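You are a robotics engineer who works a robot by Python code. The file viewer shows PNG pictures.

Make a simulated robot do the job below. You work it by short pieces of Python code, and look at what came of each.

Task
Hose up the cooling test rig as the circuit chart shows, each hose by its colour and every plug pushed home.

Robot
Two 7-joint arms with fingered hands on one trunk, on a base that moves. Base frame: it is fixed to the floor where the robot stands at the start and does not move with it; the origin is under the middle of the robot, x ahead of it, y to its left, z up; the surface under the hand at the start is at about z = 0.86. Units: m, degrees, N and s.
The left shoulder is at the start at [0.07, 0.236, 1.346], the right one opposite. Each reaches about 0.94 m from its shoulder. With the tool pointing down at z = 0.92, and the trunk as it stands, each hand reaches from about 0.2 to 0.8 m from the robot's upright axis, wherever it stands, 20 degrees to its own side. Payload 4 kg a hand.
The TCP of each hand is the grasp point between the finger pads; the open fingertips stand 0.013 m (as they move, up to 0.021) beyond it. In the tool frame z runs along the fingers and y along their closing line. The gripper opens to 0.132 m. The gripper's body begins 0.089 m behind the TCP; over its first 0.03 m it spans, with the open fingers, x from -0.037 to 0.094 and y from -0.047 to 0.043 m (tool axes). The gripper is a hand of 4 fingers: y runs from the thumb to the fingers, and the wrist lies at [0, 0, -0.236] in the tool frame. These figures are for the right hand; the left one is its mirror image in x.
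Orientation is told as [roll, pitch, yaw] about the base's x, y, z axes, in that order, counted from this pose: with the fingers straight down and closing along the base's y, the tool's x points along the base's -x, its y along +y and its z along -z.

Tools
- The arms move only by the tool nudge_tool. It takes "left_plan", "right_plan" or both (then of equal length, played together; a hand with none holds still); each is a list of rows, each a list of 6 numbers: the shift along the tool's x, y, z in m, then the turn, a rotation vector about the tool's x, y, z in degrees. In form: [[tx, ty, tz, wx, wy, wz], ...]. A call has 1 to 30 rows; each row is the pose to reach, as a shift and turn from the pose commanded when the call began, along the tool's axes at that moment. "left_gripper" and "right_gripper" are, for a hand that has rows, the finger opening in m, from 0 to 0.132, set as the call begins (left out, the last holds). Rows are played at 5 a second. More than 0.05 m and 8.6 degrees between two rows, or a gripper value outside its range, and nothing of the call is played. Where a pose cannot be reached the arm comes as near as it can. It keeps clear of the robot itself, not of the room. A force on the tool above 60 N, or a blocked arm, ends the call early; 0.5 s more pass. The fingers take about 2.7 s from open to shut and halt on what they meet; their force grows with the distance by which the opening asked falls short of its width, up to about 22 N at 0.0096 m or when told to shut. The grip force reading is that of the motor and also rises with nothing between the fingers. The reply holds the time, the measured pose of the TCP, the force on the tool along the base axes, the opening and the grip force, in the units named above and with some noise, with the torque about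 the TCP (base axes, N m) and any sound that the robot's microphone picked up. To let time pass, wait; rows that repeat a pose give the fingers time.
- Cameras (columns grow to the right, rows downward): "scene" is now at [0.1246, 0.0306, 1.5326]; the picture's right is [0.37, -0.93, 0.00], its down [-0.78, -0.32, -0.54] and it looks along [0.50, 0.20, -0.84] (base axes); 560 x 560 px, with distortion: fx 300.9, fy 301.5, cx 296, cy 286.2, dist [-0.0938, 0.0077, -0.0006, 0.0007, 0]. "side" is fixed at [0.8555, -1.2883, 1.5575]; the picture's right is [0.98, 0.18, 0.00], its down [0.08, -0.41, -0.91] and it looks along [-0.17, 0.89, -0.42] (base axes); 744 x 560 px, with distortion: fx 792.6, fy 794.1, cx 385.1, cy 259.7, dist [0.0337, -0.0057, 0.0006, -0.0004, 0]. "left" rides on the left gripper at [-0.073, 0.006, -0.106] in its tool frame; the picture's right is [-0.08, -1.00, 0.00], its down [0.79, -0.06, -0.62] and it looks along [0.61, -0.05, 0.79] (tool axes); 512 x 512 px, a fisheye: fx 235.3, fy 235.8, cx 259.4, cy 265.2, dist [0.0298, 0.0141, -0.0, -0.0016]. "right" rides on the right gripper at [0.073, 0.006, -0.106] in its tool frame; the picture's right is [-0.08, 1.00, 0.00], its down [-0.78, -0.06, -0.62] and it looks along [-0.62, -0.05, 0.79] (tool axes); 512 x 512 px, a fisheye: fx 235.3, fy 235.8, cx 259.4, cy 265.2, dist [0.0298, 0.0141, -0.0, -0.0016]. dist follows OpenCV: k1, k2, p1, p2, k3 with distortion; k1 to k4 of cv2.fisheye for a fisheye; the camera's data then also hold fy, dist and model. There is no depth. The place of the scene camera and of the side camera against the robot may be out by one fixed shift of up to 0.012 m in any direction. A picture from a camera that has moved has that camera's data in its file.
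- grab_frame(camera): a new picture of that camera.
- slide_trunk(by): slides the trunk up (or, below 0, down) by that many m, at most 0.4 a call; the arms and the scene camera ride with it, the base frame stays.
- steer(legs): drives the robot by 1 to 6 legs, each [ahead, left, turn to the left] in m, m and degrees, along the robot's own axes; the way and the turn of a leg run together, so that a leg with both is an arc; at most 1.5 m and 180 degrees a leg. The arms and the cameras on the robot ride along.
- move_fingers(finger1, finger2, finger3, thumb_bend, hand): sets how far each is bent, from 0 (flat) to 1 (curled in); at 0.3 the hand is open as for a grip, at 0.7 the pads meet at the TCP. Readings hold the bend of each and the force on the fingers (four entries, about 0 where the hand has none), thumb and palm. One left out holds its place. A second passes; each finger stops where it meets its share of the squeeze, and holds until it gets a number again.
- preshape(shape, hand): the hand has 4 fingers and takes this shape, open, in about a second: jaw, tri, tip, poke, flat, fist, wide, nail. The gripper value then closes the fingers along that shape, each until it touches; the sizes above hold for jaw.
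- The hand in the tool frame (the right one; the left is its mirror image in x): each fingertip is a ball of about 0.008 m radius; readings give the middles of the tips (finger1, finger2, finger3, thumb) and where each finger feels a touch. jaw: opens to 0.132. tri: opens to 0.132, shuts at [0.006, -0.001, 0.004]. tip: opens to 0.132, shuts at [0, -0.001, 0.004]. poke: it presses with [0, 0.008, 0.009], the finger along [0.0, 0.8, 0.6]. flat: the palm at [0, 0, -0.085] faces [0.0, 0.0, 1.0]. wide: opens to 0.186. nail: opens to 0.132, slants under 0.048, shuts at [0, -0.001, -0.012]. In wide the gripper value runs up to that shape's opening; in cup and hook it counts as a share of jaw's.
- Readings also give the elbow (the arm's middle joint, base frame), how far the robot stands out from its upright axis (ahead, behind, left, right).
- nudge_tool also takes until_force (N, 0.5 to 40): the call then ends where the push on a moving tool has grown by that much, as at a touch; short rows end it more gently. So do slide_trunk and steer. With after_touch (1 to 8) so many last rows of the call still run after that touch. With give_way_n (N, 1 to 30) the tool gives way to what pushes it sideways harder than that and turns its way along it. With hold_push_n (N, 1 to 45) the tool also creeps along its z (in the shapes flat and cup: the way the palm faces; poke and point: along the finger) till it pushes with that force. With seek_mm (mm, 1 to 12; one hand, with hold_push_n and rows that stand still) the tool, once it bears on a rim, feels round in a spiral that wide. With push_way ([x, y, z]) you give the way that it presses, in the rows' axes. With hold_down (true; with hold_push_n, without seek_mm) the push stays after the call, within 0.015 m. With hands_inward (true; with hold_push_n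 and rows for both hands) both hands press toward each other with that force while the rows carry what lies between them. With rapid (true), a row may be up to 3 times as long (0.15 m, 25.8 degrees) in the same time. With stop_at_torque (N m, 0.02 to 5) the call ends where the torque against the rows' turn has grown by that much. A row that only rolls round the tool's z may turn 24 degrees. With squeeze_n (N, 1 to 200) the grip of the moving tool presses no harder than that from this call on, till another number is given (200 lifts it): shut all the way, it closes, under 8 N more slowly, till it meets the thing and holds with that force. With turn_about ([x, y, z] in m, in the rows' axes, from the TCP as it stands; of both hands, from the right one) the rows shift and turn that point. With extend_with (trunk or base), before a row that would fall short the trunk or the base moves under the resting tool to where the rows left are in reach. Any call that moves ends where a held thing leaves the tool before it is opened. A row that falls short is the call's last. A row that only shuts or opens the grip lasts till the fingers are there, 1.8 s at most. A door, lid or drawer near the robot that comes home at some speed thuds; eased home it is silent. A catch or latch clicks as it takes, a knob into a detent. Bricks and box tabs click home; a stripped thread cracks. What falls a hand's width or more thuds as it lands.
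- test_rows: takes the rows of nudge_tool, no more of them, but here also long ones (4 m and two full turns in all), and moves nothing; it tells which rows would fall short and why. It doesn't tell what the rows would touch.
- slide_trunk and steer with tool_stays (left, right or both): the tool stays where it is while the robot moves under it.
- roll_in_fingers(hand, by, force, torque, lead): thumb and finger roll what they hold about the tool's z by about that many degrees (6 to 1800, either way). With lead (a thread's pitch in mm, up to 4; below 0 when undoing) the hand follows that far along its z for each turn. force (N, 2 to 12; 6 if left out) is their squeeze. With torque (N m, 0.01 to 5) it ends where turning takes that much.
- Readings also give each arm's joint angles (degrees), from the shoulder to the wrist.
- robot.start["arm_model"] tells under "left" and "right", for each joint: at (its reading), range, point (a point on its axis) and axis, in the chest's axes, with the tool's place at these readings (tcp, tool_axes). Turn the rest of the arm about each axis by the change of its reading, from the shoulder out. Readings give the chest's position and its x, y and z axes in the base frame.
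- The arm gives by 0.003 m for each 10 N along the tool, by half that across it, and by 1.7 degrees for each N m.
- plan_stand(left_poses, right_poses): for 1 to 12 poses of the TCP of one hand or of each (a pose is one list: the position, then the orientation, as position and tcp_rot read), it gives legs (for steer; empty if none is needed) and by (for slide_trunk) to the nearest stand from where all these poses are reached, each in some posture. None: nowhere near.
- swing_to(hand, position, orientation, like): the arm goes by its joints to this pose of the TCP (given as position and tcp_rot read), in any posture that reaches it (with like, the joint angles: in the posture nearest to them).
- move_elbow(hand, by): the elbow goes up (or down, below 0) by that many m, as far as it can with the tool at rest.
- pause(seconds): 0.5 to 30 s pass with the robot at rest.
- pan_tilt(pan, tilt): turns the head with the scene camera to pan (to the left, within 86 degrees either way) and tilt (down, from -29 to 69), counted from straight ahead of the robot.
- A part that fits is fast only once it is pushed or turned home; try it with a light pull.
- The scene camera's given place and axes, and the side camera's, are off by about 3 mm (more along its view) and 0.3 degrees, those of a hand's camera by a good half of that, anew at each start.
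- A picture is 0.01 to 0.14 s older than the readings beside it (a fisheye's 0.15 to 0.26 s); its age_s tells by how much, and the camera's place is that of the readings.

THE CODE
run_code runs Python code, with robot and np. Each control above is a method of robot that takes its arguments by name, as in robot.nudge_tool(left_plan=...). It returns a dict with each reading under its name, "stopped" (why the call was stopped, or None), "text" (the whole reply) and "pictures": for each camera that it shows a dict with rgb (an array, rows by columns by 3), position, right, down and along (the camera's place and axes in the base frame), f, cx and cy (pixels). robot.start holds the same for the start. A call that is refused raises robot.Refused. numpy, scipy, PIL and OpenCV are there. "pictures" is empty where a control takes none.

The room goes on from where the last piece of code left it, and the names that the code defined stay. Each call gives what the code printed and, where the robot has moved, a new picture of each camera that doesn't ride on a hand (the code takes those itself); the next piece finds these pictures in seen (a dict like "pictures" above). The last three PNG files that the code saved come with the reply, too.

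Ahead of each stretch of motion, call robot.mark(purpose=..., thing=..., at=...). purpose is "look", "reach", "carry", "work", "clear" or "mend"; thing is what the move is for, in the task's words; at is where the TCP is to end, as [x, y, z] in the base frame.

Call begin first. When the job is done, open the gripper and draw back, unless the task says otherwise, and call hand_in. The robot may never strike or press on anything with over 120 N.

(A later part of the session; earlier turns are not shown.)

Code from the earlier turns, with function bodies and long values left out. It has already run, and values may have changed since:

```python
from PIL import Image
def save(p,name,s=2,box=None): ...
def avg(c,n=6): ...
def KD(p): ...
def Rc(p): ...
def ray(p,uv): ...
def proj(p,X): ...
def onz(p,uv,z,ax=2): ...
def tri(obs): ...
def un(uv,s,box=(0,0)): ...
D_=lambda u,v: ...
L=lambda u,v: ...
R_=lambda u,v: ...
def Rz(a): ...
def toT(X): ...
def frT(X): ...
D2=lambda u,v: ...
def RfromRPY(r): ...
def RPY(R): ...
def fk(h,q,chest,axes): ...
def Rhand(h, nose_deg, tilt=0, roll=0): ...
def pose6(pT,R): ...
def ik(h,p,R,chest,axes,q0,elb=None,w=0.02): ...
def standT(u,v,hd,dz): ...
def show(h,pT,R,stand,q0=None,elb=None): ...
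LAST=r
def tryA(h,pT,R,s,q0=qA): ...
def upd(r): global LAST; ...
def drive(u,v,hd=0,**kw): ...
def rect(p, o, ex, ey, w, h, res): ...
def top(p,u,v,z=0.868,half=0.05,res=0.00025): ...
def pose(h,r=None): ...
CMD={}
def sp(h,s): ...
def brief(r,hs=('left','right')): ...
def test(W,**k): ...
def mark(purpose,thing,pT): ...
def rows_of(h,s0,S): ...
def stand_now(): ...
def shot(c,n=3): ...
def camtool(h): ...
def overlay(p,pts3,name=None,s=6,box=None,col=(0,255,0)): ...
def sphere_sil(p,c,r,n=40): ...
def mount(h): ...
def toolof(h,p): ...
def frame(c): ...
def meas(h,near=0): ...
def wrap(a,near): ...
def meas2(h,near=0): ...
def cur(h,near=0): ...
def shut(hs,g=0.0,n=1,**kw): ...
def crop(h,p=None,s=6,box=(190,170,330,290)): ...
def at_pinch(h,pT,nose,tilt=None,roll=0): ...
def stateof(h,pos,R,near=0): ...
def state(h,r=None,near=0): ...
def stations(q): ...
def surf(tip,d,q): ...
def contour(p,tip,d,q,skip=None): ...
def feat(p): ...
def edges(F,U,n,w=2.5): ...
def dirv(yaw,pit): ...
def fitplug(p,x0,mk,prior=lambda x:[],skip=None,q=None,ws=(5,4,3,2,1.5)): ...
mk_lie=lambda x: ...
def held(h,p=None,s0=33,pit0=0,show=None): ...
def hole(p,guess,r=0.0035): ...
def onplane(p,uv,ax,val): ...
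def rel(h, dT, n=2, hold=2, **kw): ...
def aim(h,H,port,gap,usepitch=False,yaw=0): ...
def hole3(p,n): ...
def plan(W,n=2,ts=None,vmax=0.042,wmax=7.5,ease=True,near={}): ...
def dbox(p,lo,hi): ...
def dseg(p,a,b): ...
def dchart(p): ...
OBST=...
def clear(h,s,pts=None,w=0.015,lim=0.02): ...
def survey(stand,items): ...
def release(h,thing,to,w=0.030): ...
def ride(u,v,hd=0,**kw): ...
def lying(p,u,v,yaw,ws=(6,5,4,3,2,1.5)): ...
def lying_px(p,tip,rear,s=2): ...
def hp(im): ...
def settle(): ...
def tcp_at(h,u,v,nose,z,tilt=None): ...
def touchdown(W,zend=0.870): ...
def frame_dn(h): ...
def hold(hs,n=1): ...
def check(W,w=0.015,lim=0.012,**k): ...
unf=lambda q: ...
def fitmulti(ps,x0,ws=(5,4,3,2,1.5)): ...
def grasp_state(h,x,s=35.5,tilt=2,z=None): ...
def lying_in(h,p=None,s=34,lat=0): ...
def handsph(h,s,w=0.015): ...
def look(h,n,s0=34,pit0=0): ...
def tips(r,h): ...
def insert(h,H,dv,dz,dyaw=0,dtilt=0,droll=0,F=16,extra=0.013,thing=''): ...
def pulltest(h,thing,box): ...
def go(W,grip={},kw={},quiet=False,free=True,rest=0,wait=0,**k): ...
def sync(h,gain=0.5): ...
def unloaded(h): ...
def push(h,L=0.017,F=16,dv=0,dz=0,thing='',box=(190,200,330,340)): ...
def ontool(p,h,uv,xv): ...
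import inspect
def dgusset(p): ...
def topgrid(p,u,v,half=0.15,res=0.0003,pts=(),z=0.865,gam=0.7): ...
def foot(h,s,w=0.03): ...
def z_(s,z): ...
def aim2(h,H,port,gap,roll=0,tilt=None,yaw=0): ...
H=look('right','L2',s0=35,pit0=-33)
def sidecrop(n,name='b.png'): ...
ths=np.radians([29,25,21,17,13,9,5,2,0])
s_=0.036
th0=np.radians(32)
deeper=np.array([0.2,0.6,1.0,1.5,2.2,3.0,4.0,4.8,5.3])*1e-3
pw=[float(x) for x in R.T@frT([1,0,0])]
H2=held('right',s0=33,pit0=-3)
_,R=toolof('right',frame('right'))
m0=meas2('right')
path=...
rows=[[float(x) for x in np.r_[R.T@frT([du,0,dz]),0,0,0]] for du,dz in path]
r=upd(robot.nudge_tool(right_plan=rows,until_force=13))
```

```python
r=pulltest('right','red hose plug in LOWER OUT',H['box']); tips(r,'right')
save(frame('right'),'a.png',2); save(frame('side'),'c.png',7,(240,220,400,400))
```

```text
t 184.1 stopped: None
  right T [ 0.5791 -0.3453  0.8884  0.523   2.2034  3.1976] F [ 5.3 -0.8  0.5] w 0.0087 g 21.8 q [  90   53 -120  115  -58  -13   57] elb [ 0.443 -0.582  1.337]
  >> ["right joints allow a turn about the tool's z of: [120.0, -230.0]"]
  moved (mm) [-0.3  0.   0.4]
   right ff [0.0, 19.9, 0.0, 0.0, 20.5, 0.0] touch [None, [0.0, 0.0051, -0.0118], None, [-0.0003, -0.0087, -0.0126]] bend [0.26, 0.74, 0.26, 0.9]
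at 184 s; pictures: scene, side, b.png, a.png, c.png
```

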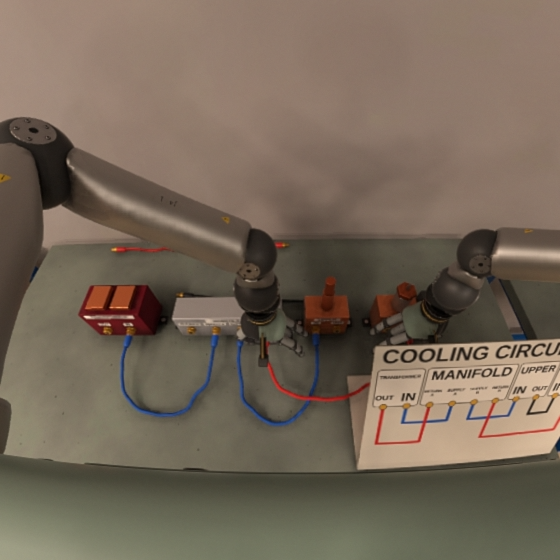

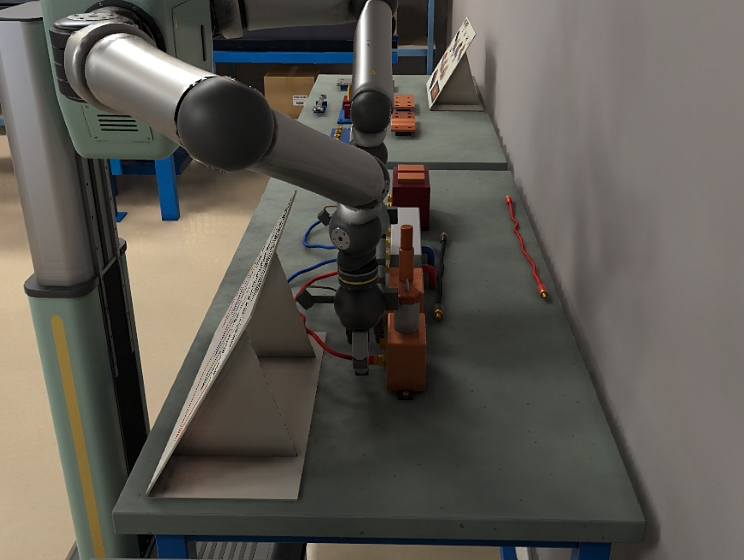

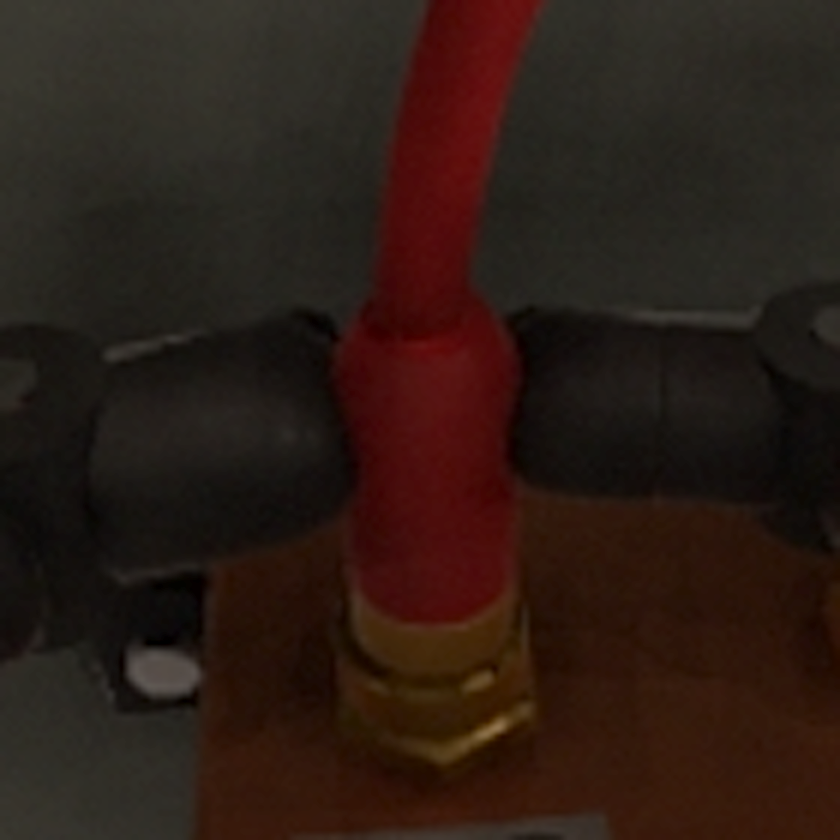

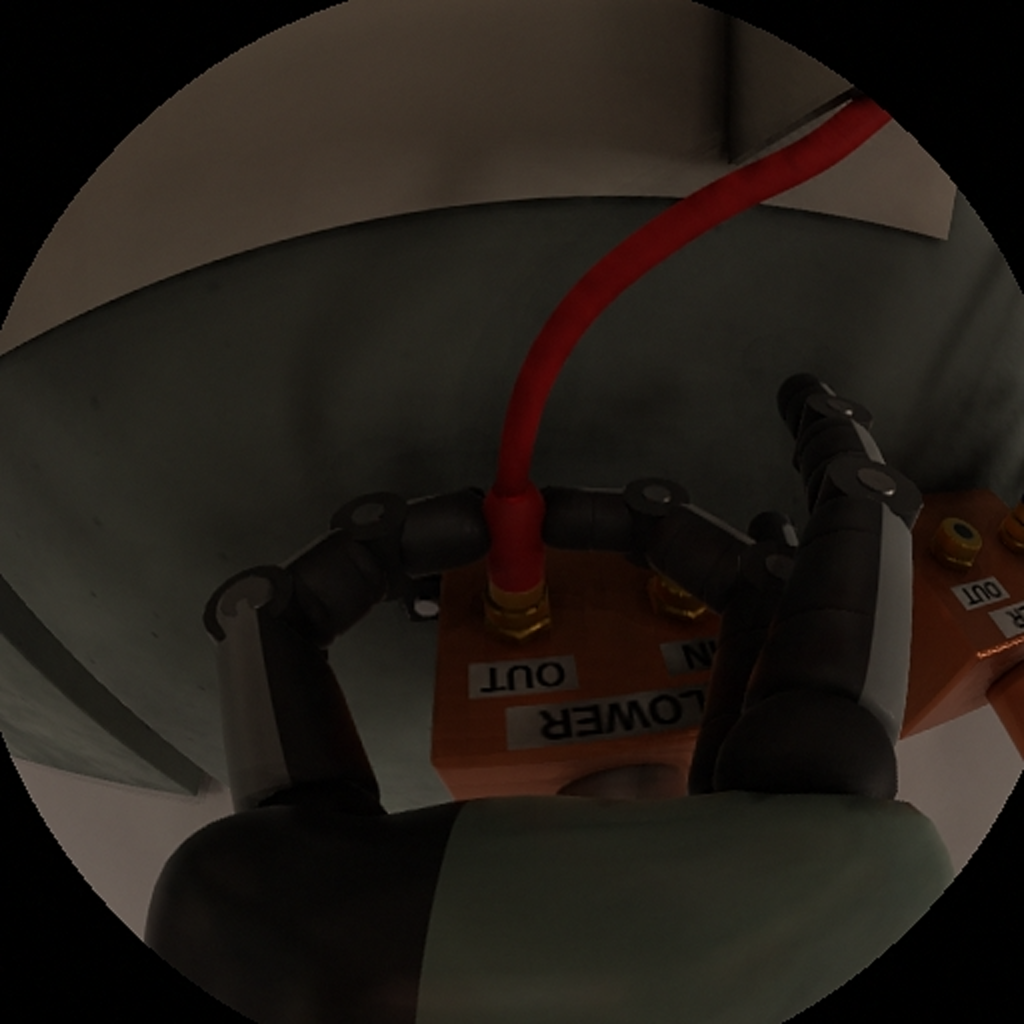

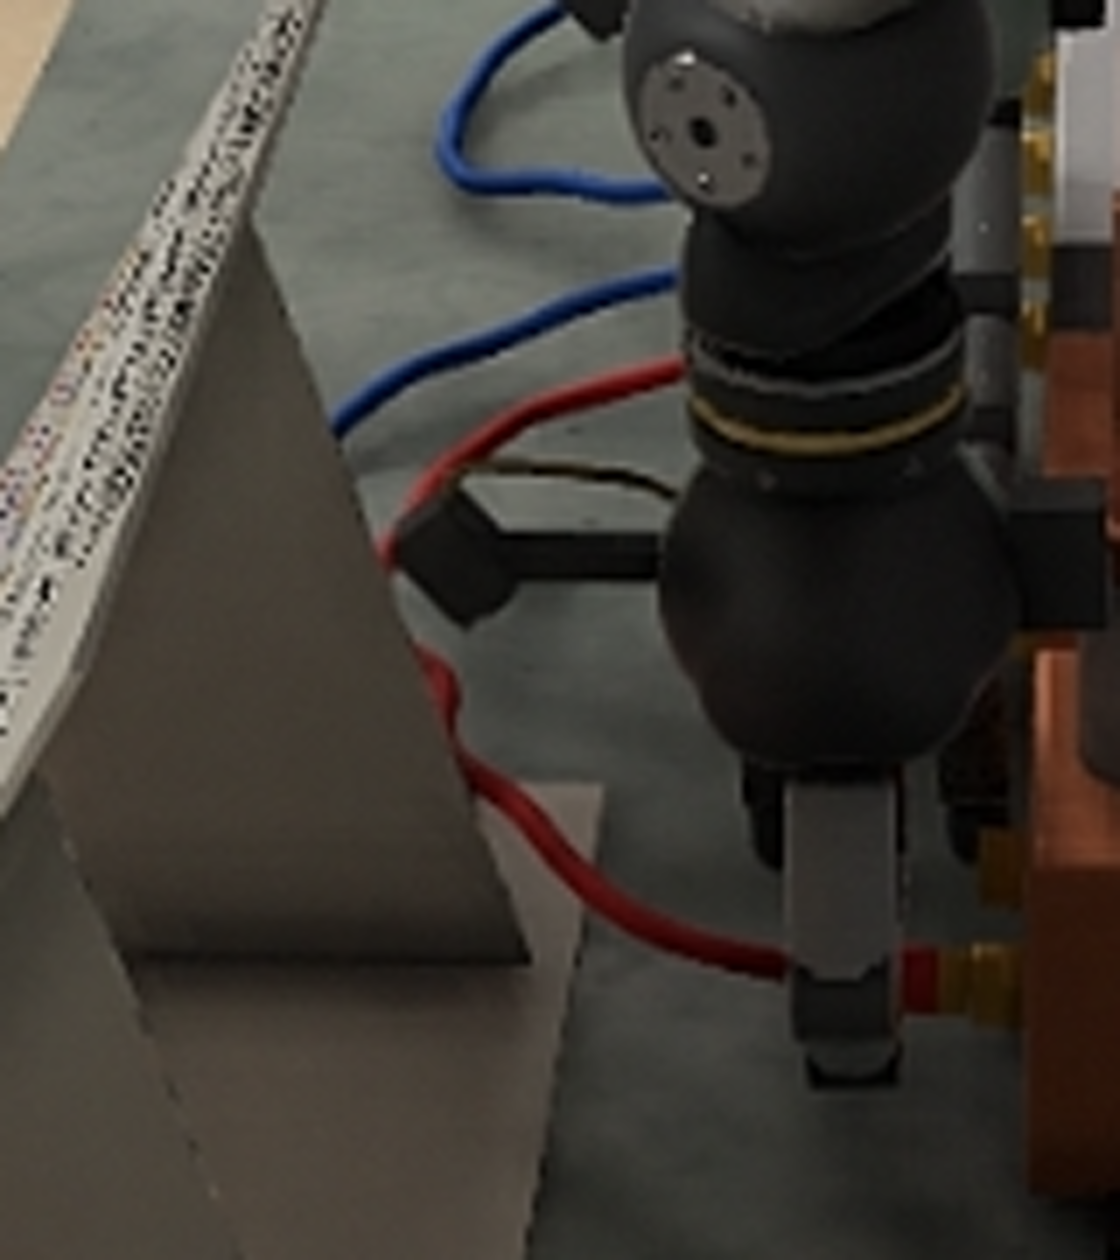

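```python
for k in ('M','U','L','T'):
    pass
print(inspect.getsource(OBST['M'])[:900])
SPARE={'left':0,'right':0}
gL=grasp_state('left',[723.8,237.5,87],s=28.5); gL[3]=81; gL[2]=0.8575
gR=at_pinch('right',(0.704,-0.0785,0.868),-94,-2); gR[2]=0.8575
print(gL.round(4),clear('left',gL,w=0.028),gR.round(4),clear('right',gR,w=0.028))
cl=cur('left'); cr=cur('right')
W={'left':[[cl[0]-0.006,cl[1]+0.002,0.91,cl[3],2,0],[0.572,-0.008,0.975,4,2,0],[0.60,0.04,1.02,22,2,0],[0.665,0.14,1.02,55,2,0],[gL[0],gL[1],0.99,80,2,0],z_(gL,0.925)],
   'right':[[cr[0]-0.004,cr[1],0.91,cr[3],2,3],[0.579,-0.345,0.985,0,1,2],[0.59,-0.335,1.07,-10,0,0],[0.64,-0.23,1.09,-50,-1,0],[0.698,-0.095,1.07,-86,-2,0],z_(gR,0.99)]}
check(W,w=0.028)
```

```text
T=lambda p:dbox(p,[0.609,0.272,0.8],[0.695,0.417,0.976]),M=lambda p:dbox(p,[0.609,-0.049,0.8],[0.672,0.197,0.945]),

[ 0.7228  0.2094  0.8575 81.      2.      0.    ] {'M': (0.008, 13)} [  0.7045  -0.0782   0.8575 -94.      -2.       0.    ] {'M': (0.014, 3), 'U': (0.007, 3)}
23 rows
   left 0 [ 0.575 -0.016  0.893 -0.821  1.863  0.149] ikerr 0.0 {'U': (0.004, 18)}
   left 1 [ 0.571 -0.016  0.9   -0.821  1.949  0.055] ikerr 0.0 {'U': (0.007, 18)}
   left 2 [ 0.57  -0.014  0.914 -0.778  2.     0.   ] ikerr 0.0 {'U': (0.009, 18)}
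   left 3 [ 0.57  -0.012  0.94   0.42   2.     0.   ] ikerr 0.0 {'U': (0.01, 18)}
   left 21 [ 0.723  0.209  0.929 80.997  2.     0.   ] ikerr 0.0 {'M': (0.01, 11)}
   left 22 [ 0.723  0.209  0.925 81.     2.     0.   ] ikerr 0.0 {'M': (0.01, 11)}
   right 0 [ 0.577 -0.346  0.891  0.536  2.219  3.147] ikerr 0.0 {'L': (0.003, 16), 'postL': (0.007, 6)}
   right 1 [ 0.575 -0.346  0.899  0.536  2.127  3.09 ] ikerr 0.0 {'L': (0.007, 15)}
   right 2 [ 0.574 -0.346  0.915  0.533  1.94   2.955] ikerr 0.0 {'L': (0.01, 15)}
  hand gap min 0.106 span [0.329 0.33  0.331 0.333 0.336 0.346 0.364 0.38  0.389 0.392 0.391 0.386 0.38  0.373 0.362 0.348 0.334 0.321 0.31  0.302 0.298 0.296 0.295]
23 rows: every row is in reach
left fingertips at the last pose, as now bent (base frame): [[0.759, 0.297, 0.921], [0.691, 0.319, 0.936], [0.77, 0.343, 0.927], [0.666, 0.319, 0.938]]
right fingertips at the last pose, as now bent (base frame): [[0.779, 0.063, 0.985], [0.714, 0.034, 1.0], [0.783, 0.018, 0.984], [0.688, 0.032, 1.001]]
at 184 s; pictures: scene, side
```

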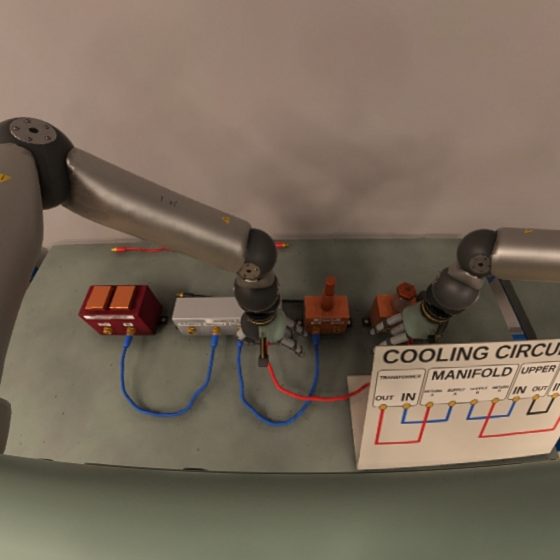

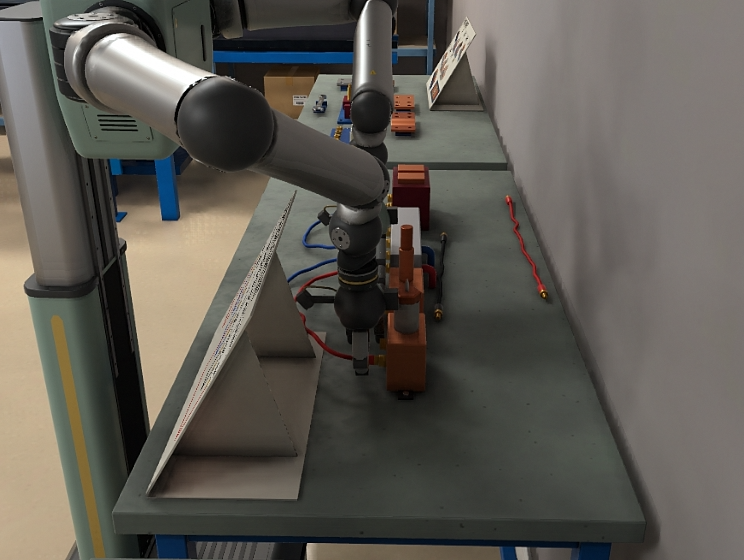

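```python
mark('clear','middle red hose plugs',(0.572,-0.008,0.975))
r=upd(robot.nudge_tool(left_plan=[[0,0,0,0,0,0]],right_plan=[[0,0,0,0,0,0]],left_gripper=0.023,right_gripper=0.028)); brief(r); CMD.clear()
for h in ('left','right'): tips(r,h)
ok=max(r['left_finger forces'][1],r['left_finger forces'][4],r['right_finger forces'][1],r['right_finger forces'][4])<2 and max(r['left_finger forces'])<6
if ok:
    cl=cur('left'); cr=cur('right')
    W['left'][0]=[cl[0]-0.005,cl[1]+0.003,0.91,cl[3],2,-2]; W['right'][0]=[cr[0]-0.002,cr[1],0.91,cr[3],2,3]
    mark('reach','black hose',z_(gL,0.925))
    r=go(W,rest=2)
    pl=frame_dn('left'); pr=frame_dn('right'); save(pl,'a.png',2); save(pr,'b.png',2)
```

```text
t 186.2 stopped: None
  left T [ 0.5769 -0.0142  0.8901 -0.6874  1.8     0.3998] F [ 0.4  2.9 -0.8] w 0.0234 g 0.1 q [  96   14 -126  110  -55   -8   91] elb [0.564 0.212 1.37 ]
  right T [ 0.5784 -0.3458  0.888   0.523   2.2034  3.1976] F [-0.  -0.7  0.5] w 0.0284 g 0.1 q [  90   53 -120  115  -58  -13   57] elb [ 0.443 -0.582  1.337]
  >> ["left joints allow a turn about the tool's z of: [270.0, -90.0]", "right joints allow a turn about the tool's z of: [120.0, -230.0]"]
   left ff [0.0, 0.1, 3.7, 0.1, 0.1, 0.0] touch [None, None, [0.0272, 0.1061, -0.0048], None] bend [0.01, 0.68, 0.06, 0.52]
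   right ff [0.0, 0.1, 0.1, 0.0, 0.1, 0.0] touch None bend [0.02, 0.66, 0.01, 0.5]
t 192.1 stopped: None
  left T [ 0.7215  0.2059  0.9251 80.8976  1.4    -0.1   ] F [-1.1 -0.2  0.9] w 0.0231 g 0.0 q [  98   38 -126   87  -61    7  130] elb [0.511 0.343 1.375]
  right T [  0.7015  -0.0777   0.988  -93.7     -1.7      0.    ] F [0.5 0.3 0. ] w 0.0283 g 0.0 q [  98    6 -112   80  -68   12  169] elb [ 0.56  -0.324  1.392]
  >> ["left joints allow a turn about the tool's z of: [310.0, -50.0]", "right joints allow a turn about the tool's z of: [10.0, -360.0]"]
   !! off command left [-0.0004 -0.0041  0.0006 -0.2044 -0.6172 -0.0642]
   !! off command right [-0.0035  0.002  -0.0019  0.3482  0.3074 -0.0607]
at 192 s; pictures: scene, side, a.png, b.png
```

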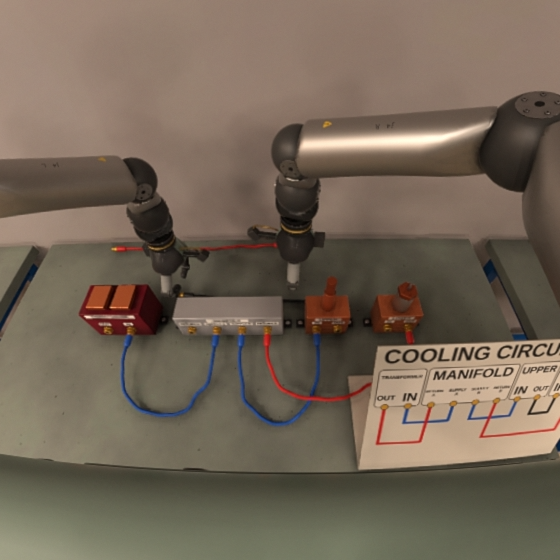

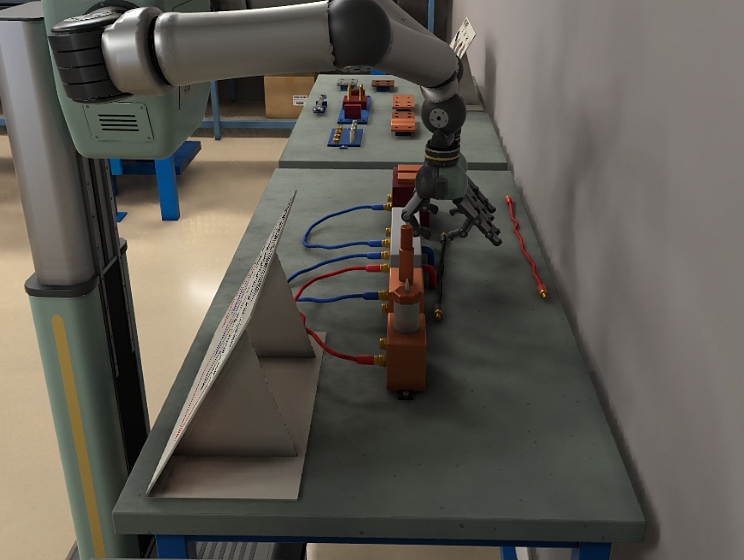

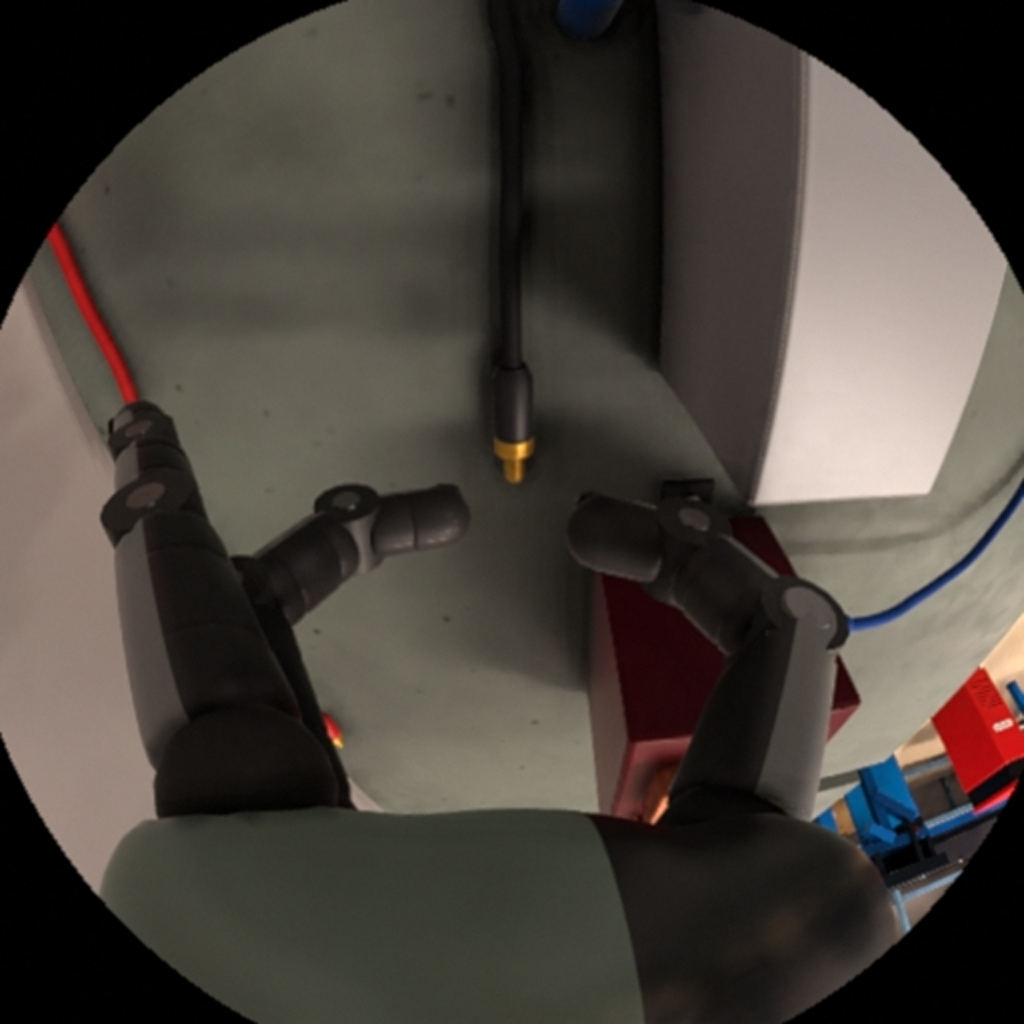

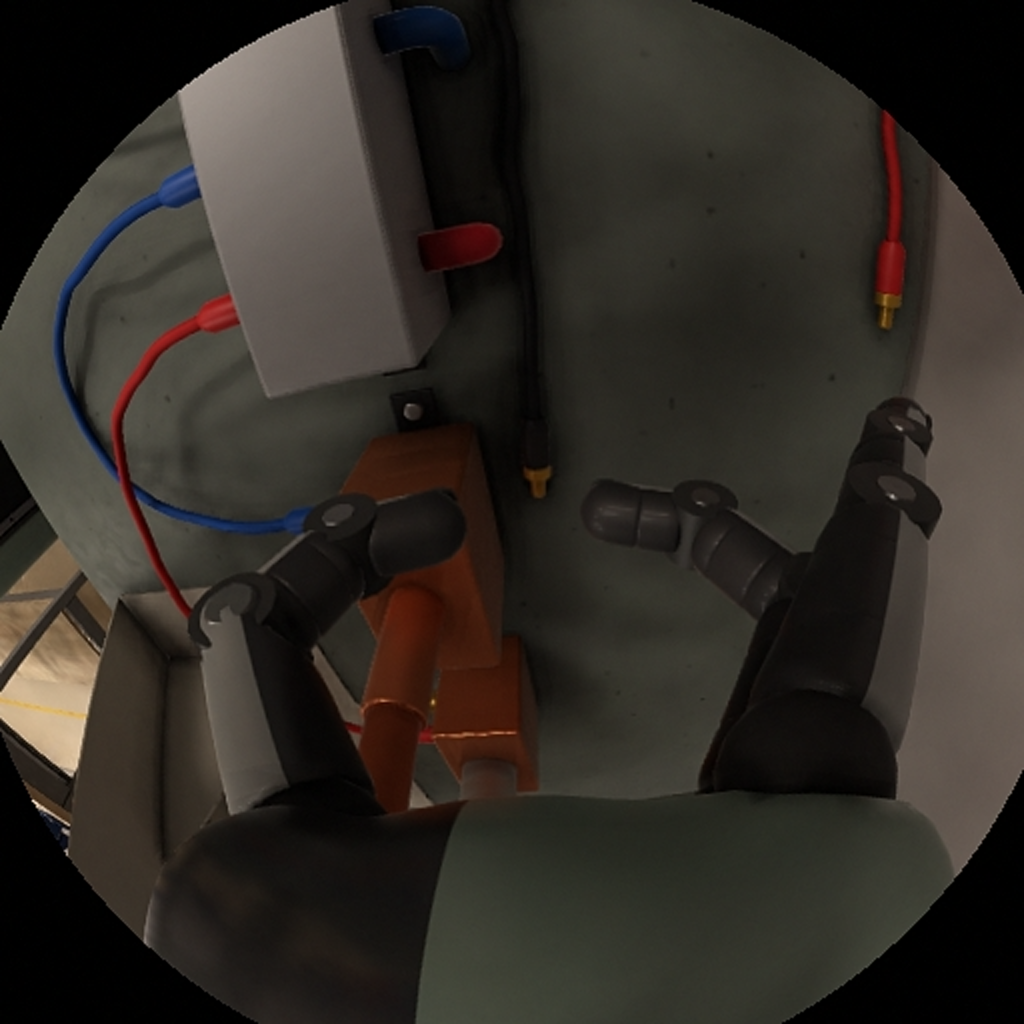

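```python
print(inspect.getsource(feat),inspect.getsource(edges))
xL,ptsL=lying_px(pl,(514,484),(511,362)); xR,ptsR=lying_px(pr,(539,498),(535,418))
Image.fromarray(np.hstack([overlay(pl,ptsL,s=5),overlay(pr,ptsR,s=5)])).save('a.png')
print('manifold corner bottom',onplane(pl,un((661,370),2),2,0.861).round(4),'top',onplane(pl,un((753,502),2),2,0.945).round(4),'front top',onplane(pl,un((929,492),2),2,0.945).round(4))
print('T corner bottom',onplane(pl,un((588,688),2),2,0.861).round(4),'T top near',onplane(pl,un((629,742),2),2,0.976).round(4))
print('R: manifold top corner',onplane(pr,un((414,366),2),2,0.945).round(4),'bottom',onplane(pr,un((451,315),2),2,0.861).round(4),'U bottom corner',onplane(pr,un((473,425),2),2,0.861).round(4),'bolt',onplane(pr,un((412,410),2),2,0.866).round(4))
gL=grasp_state('left',xL,s=29); gL[3]=82; gL[2]=0.8575; print(gL.round(4))
Image.fromarray(topgrid(pl,0.73,0.21,half=0.1,res=0.00025,pts=foot('left',gL))).save('b.png')
Image.fromarray(topgrid(pr,0.70,-0.08,half=0.1,res=0.00025,pts=foot('right',gR),gam=0.55)).save('c.png')
```

```text
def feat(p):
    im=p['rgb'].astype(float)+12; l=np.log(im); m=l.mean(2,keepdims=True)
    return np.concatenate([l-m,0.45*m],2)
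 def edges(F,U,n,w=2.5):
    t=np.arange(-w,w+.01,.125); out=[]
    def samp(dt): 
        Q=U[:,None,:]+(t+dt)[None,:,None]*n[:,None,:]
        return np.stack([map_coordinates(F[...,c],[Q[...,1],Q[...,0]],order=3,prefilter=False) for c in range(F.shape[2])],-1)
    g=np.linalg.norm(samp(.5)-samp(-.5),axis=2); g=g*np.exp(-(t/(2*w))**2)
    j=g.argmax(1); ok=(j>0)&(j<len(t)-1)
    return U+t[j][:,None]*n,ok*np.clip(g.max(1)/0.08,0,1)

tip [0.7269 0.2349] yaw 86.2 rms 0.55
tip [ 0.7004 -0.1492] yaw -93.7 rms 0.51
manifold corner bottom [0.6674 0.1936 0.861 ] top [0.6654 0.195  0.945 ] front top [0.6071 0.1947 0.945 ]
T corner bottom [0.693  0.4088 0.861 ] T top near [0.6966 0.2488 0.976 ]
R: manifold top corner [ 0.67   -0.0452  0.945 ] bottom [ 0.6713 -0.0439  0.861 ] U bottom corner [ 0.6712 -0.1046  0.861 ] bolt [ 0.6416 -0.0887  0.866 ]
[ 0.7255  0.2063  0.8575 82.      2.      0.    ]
at 192 s; pictures: a.png, b.png, c.png
```

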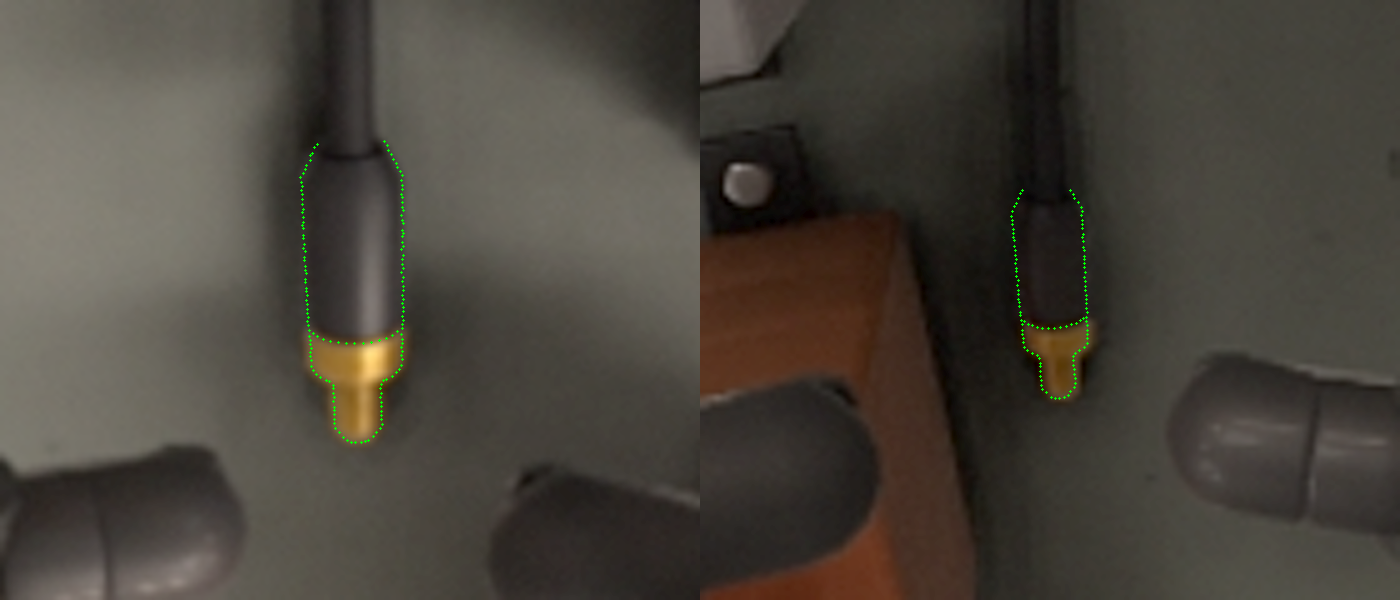

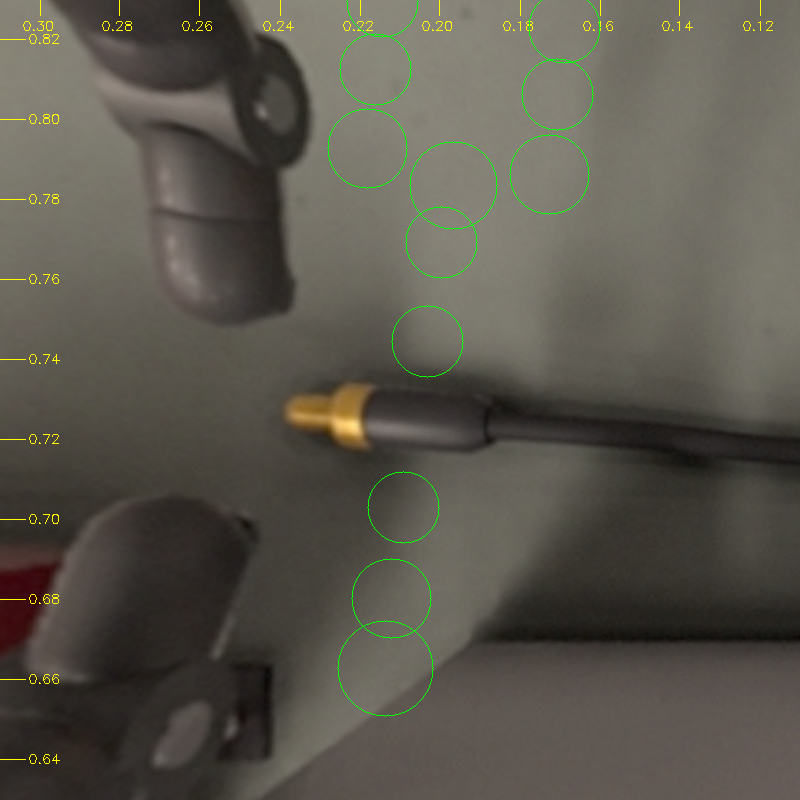

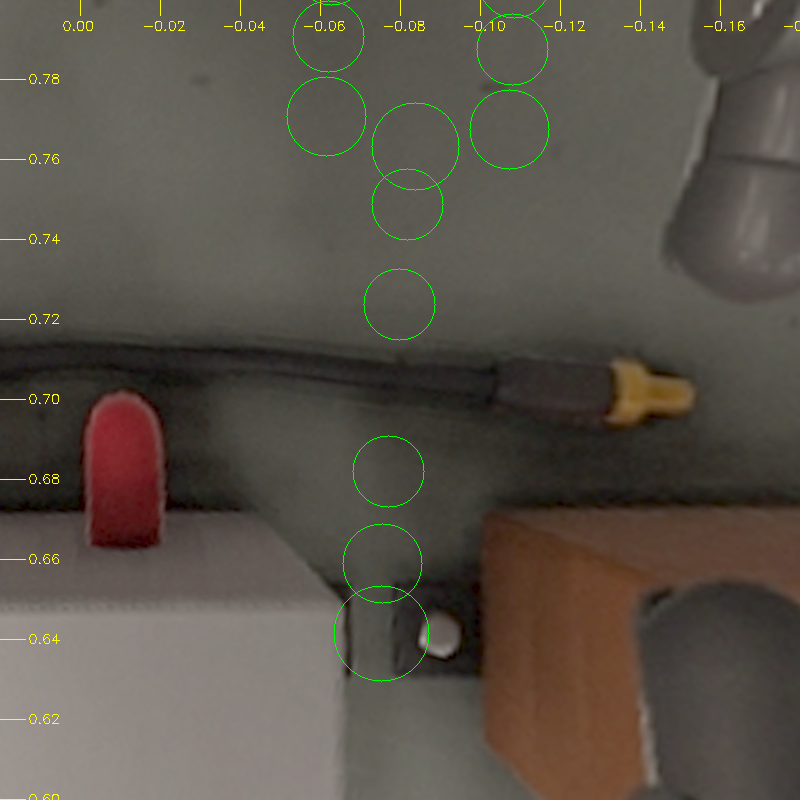

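```python
gL=grasp_state('left',xL,s=30.5); gL[3]=82; gL[2]=0.8575
gR=at_pinch('right',(0.704,-0.0775,0.868),-94,-2); gR[2]=0.8575
W={'left':[z_(gL,0.90),z_(gL,0.868)],'right':[z_(gR,0.94),z_(gR,0.895)]}
check(W,w=0.028,lim=0.006,vmax=0.025)
mark('reach','black hose plug',gL)
r=go(W,grip={'left':0.028},vmax=0.025,rest=2)
for h in ('left','right'): tips(r,h)
pl=frame_dn('left'); xL,pts=lying(pl,xL[0]*1e-3,xL[1]*1e-3,xL[2]); overlay(pl,pts,'a.png'); save(pl,'b.png',2)
g2=grasp_state('left',xL,s=30.5); print(g2.round(4),cur('left').round(4))
```

```text
5 rows
   left 1 [ 0.725  0.205  0.908 81.88   1.938 -0.006] ikerr 0.0 {'M': (0.004, 12)}
   left 2 [ 0.725  0.205  0.894 82.     2.     0.   ] ikerr 0.0 {'M': (0.003, 12)}
   left 3 [ 0.725  0.205  0.877 82.     2.     0.   ] ikerr 0.0 {'M': (0.003, 12)}
   left 4 [ 0.725  0.205  0.868 82.     2.     0.   ] ikerr 0.0 {'M': (0.003, 12)}
  hand gap min 0.087 span [0.288 0.286 0.285 0.284 0.284]
5 rows: every row is in reach
left fingertips at the last pose, as now bent (base frame): [[0.785, 0.296, 0.877], [0.704, 0.317, 0.877], [0.784, 0.342, 0.879], [0.663, 0.316, 0.88]]
right fingertips at the last pose, as now bent (base frame): [[0.806, 0.063, 0.905], [0.729, 0.033, 0.904], [0.811, 0.017, 0.904], [0.684, 0.029, 0.906]]
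t 193.6 stopped: None
  left T [ 0.7246  0.2061  0.8671 82.      2.4     0.    ] F [ 0.1 -0.3 -0.5] w 0.0266 g 0.0 q [  91   34 -126   80  -56    4  130] elb [0.523 0.328 1.342]
  right T [  0.7049  -0.0784   0.8921 -94.1     -2.2      0.    ] F [-0.4 -0.4  0.2] w 0.0283 g 0.0 q [  87    4 -114   71  -64    5  163] elb [ 0.563 -0.312  1.32 ]
  >> ["left joints allow a turn about the tool's z of: [310.0, -50.0]", "right joints allow a turn about the tool's z of: [20.0, -350.0]"]
   left ff [0.0, 0.0, 0.0, 0.0, 0.5, 0.1] touch [None, None, None, [-0.0111, -0.0547, -0.0569]] bend [0.02, 0.67, 0.01, 0.5]
   right ff [0.1, 0.1, 0.0, 0.1, 0.0, 0.1] touch None bend [0.02, 0.66, 0.01, 0.5]
tip [0.7262 0.2375] yaw 86.5 rms 0.48
[ 0.7248  0.2074  0.858  86.5095  2.      0.    ] [ 0.7252  0.2055  0.8679 81.9605  2.1877 -0.0363]
at 194 s; pictures: scene, side, a.png, b.png
```

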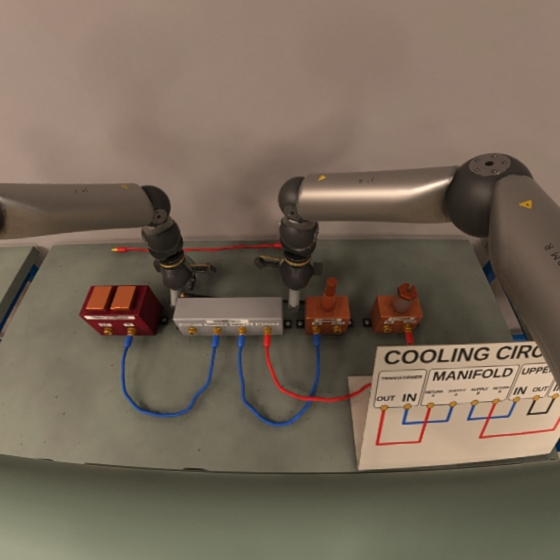

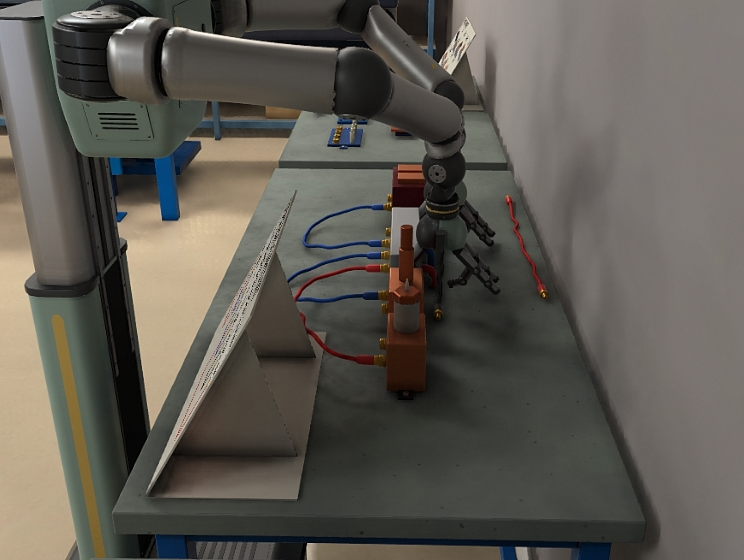

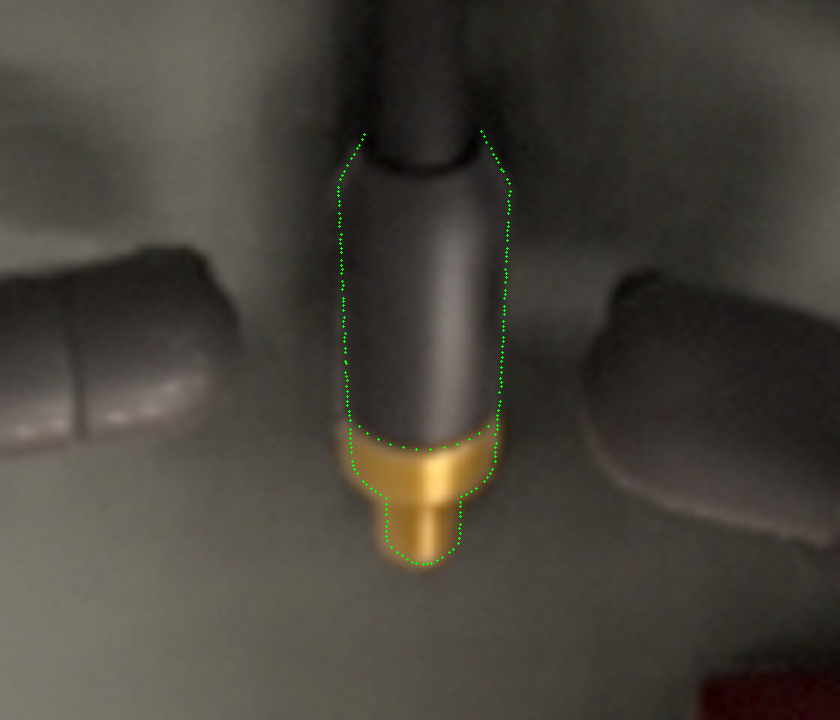

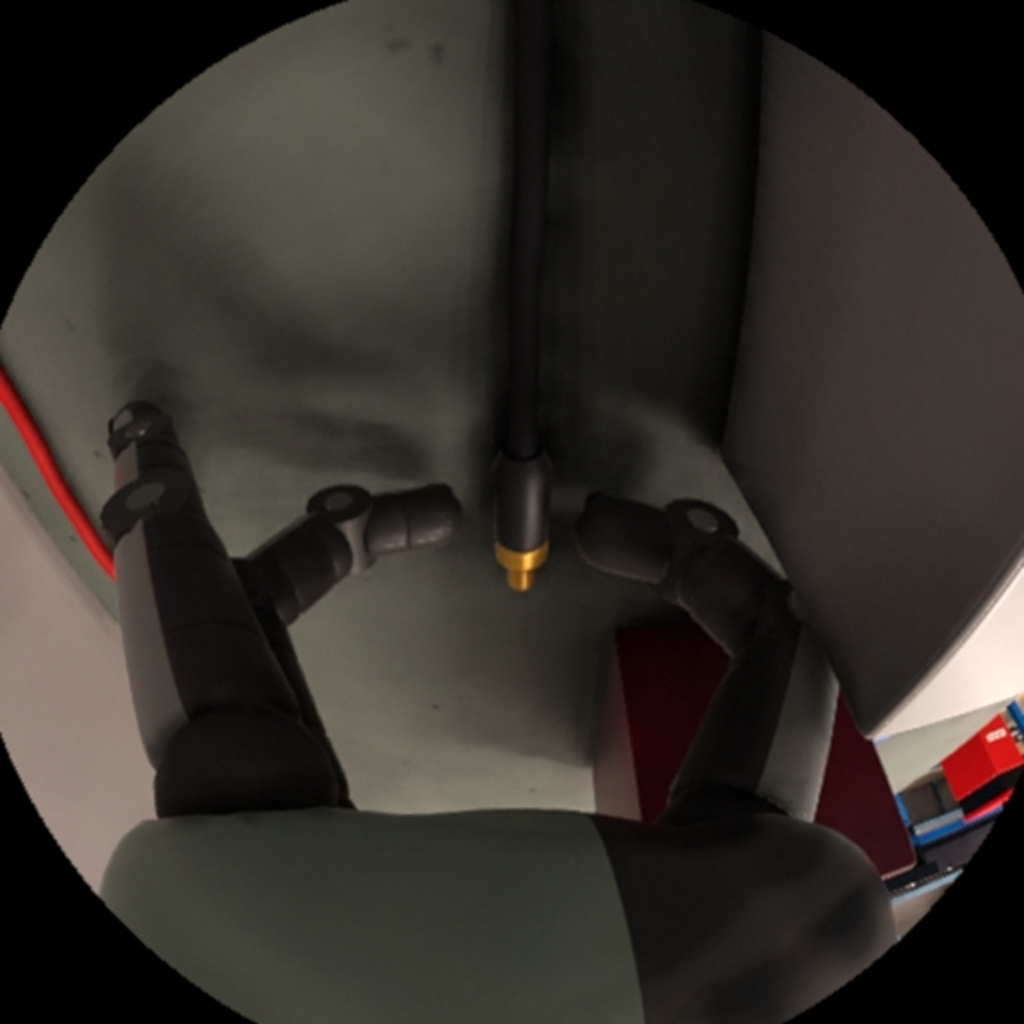

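```python
c=cur('left',82); t=c+np.array([0.0003,0.0025,0,-1.0,0,0])
S=[z_(t,c[2]-0.003),z_(t,c[2]-0.006),z_(t,c[2]-0.009),z_(t,c[2]-0.012),z_(t,c[2]-0.0145)]
r=upd(robot.nudge_tool(left_plan=rows_of('left',c,S),until_force=2.5)); CMD.pop('left',None); brief(r,['left']); tips(r,'left')
if state('left')[2]<0.8605:
    r=upd(robot.nudge_tool(left_plan=[[0,0,0.0007,0,0,0]]*6,left_gripper=0.0)); brief(r,['left']); tips(r,'left'); print(r['left_fingertips'])
x1,i1=lying_in('left',s=29); Image.fromarray(i1).save('a.png')
```

```text
t 195.2 stopped: stopped in row 5 (left hand): the force on the tool changed by as much as was asked; the commanded pose now lies on the row's line, as far along as the tool got
  left T [ 0.7268  0.2086  0.8566 81.0923  2.2    -0.1999] F [-0.4  0.5  1.4] w 0.0284 g 0.0 q [  88   35 -124   79  -57    3  127] elb [0.522 0.327 1.33 ]
  >> ["left joints allow a turn about the tool's z of: [310.0, -50.0]", "stopped in row 5 (left hand): the force on the tool changed by as much as was asked; the commanded pose now lies on the row's line, as far along as the tool got"]
   left ff [0.5, 0.1, 0.1, 0.0, 0.1, 0.0] touch [[-0.0229, 0.1009, -0.0041], None, None, None] bend [0.02, 0.67, 0.01, 0.5]
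t 197.6 stopped: None
  left T [ 0.7281  0.2087  0.8592 81.0597  2.1004 -1.0993] F [ 3.3 -0.5  5.4] w 0.0087 g 21.8 q [  89   35 -124   79  -56    2  127] elb [0.52  0.333 1.329]
  >> ["left joints allow a turn about the tool's z of: [310.0, -50.0]"]
   left ff [3.4, 17.5, 2.2, 0.1, 17.5, 0.0] touch [[-0.0233, 0.0954, 0.0005], [0.0004, 0.0066, -0.0103], [0.0234, 0.0931, 0.0019], [0.0002, -0.009, -0.0117]] bend [0.08, 0.74, 0.11, 0.9]
[[-0.0229, 0.095, -0.0063], [-0.0004, 0.0101, -0.0119], [0.023, 0.0929, -0.0039], [-0.0001, -0.0148, -0.0127]]
left tip [0.7291 0.2392] yaw 85.9 rel yaw 4.8 s 31.5 pin [ 0.  -1.4 -9. ] rms 0.59 hand [ 0.7284  0.2079  0.859  81.0155  2.1432 -1.1422]
at 198 s; pictures: scene, side, a.png
```

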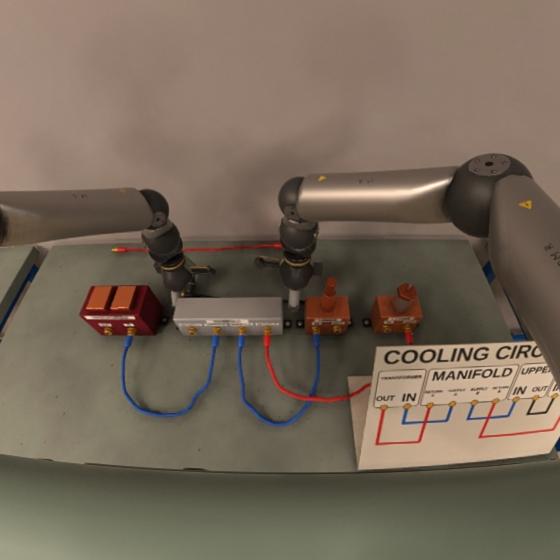

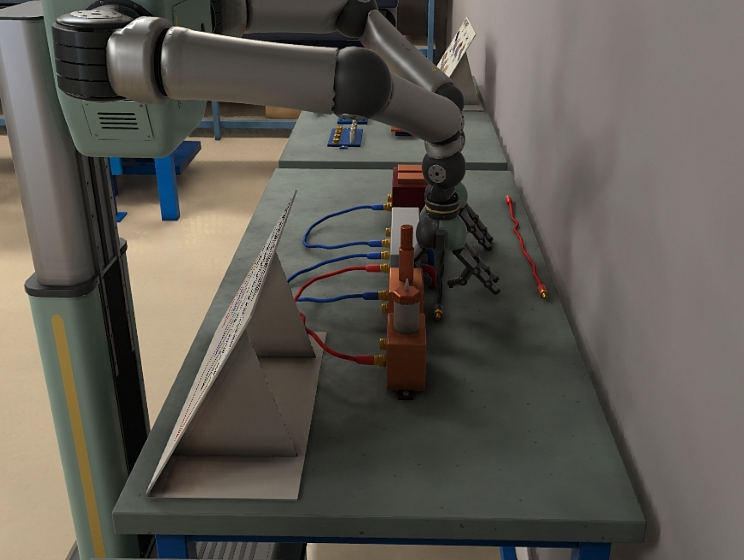

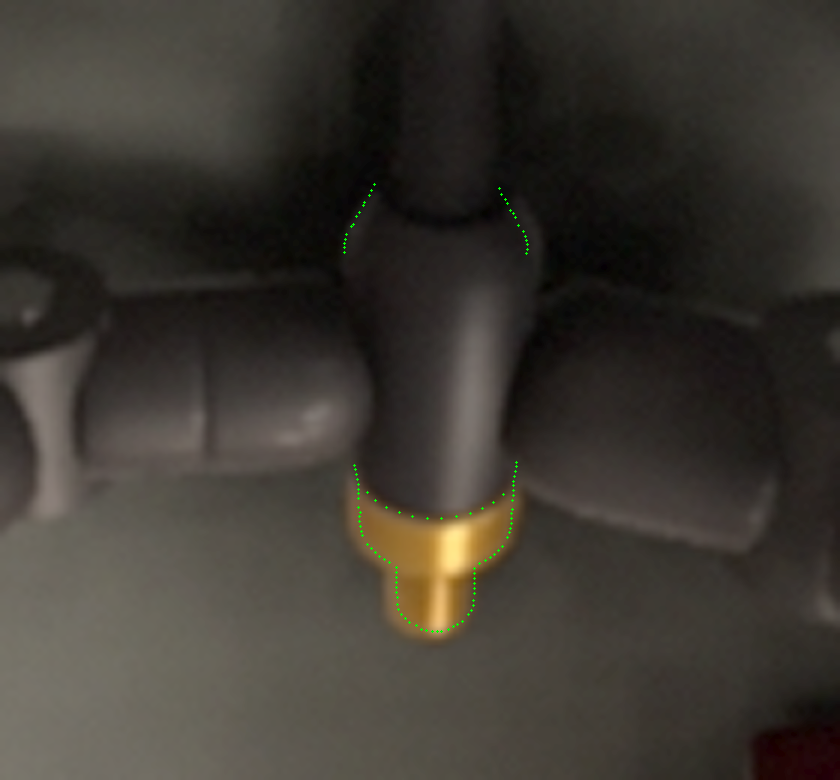

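```python
c=cur('left',82)
W={'left':[[c[0]+0.006,c[1]+0.003,0.875,81,2,0],[0.768,0.236,0.884,79,2,0]]}
SPARE['left']=0.26
check(W,w=0.015,lim=0.006,vmax=0.014)
mark('carry','black hose: draw its far plug to the gap',W['left'][-1])
r=go(W,vmax=0.014,rest=2); tips(r,'left')
pr=frame_dn('right'); save(pr,'b.png',2)
xR,pts=lying(pr,0.7015,-0.113,-94,ws=(9,7,6,5,4,3,2,1.5)); overlay(pr,pts,'a.png')
HL=held('left',s0=31)
```

```text
6 rows
6 rows: every row is in reach
left fingertips at the last pose, as now bent (base frame): [[0.813, 0.327, 0.884], [0.729, 0.353, 0.892], [0.812, 0.373, 0.884], [0.704, 0.354, 0.894]]
t 199.3 stopped: None
  left T [ 0.7651  0.2346  0.8812 79.4366  2.1003  0.9993] F [-0.1  0.2 -0.2] w 0.0087 g 22.0 q [  90   32 -124   68  -60   11  119] elb [0.531 0.314 1.337]
  >> ["left joints allow a turn about the tool's z of: [300.0, -60.0]"]
   !! off command left [-0.0029 -0.0006 -0.0023  0.3968  0.099   0.9638]
   left ff [0.0, 17.2, 0.0, 0.0, 17.3, 0.0] touch [None, [0.0004, 0.0059, -0.011], None, [-0.0004, -0.0089, -0.0121]] bend [0.14, 0.74, 0.24, 0.9]
tip [ 0.704  -0.1175] yaw -99.7 rms 0.57
left s,yaw,pitch,dy,dz [30.92 82.83  0.66 -0.24  0.54] rms 0.36 tipT [0.7673 0.2665 0.8924] hand [ 0.765   0.2359  0.8821 79.3703  2.0981  0.9401]
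at 200 s; pictures: scene, side, b.png, a.png
```

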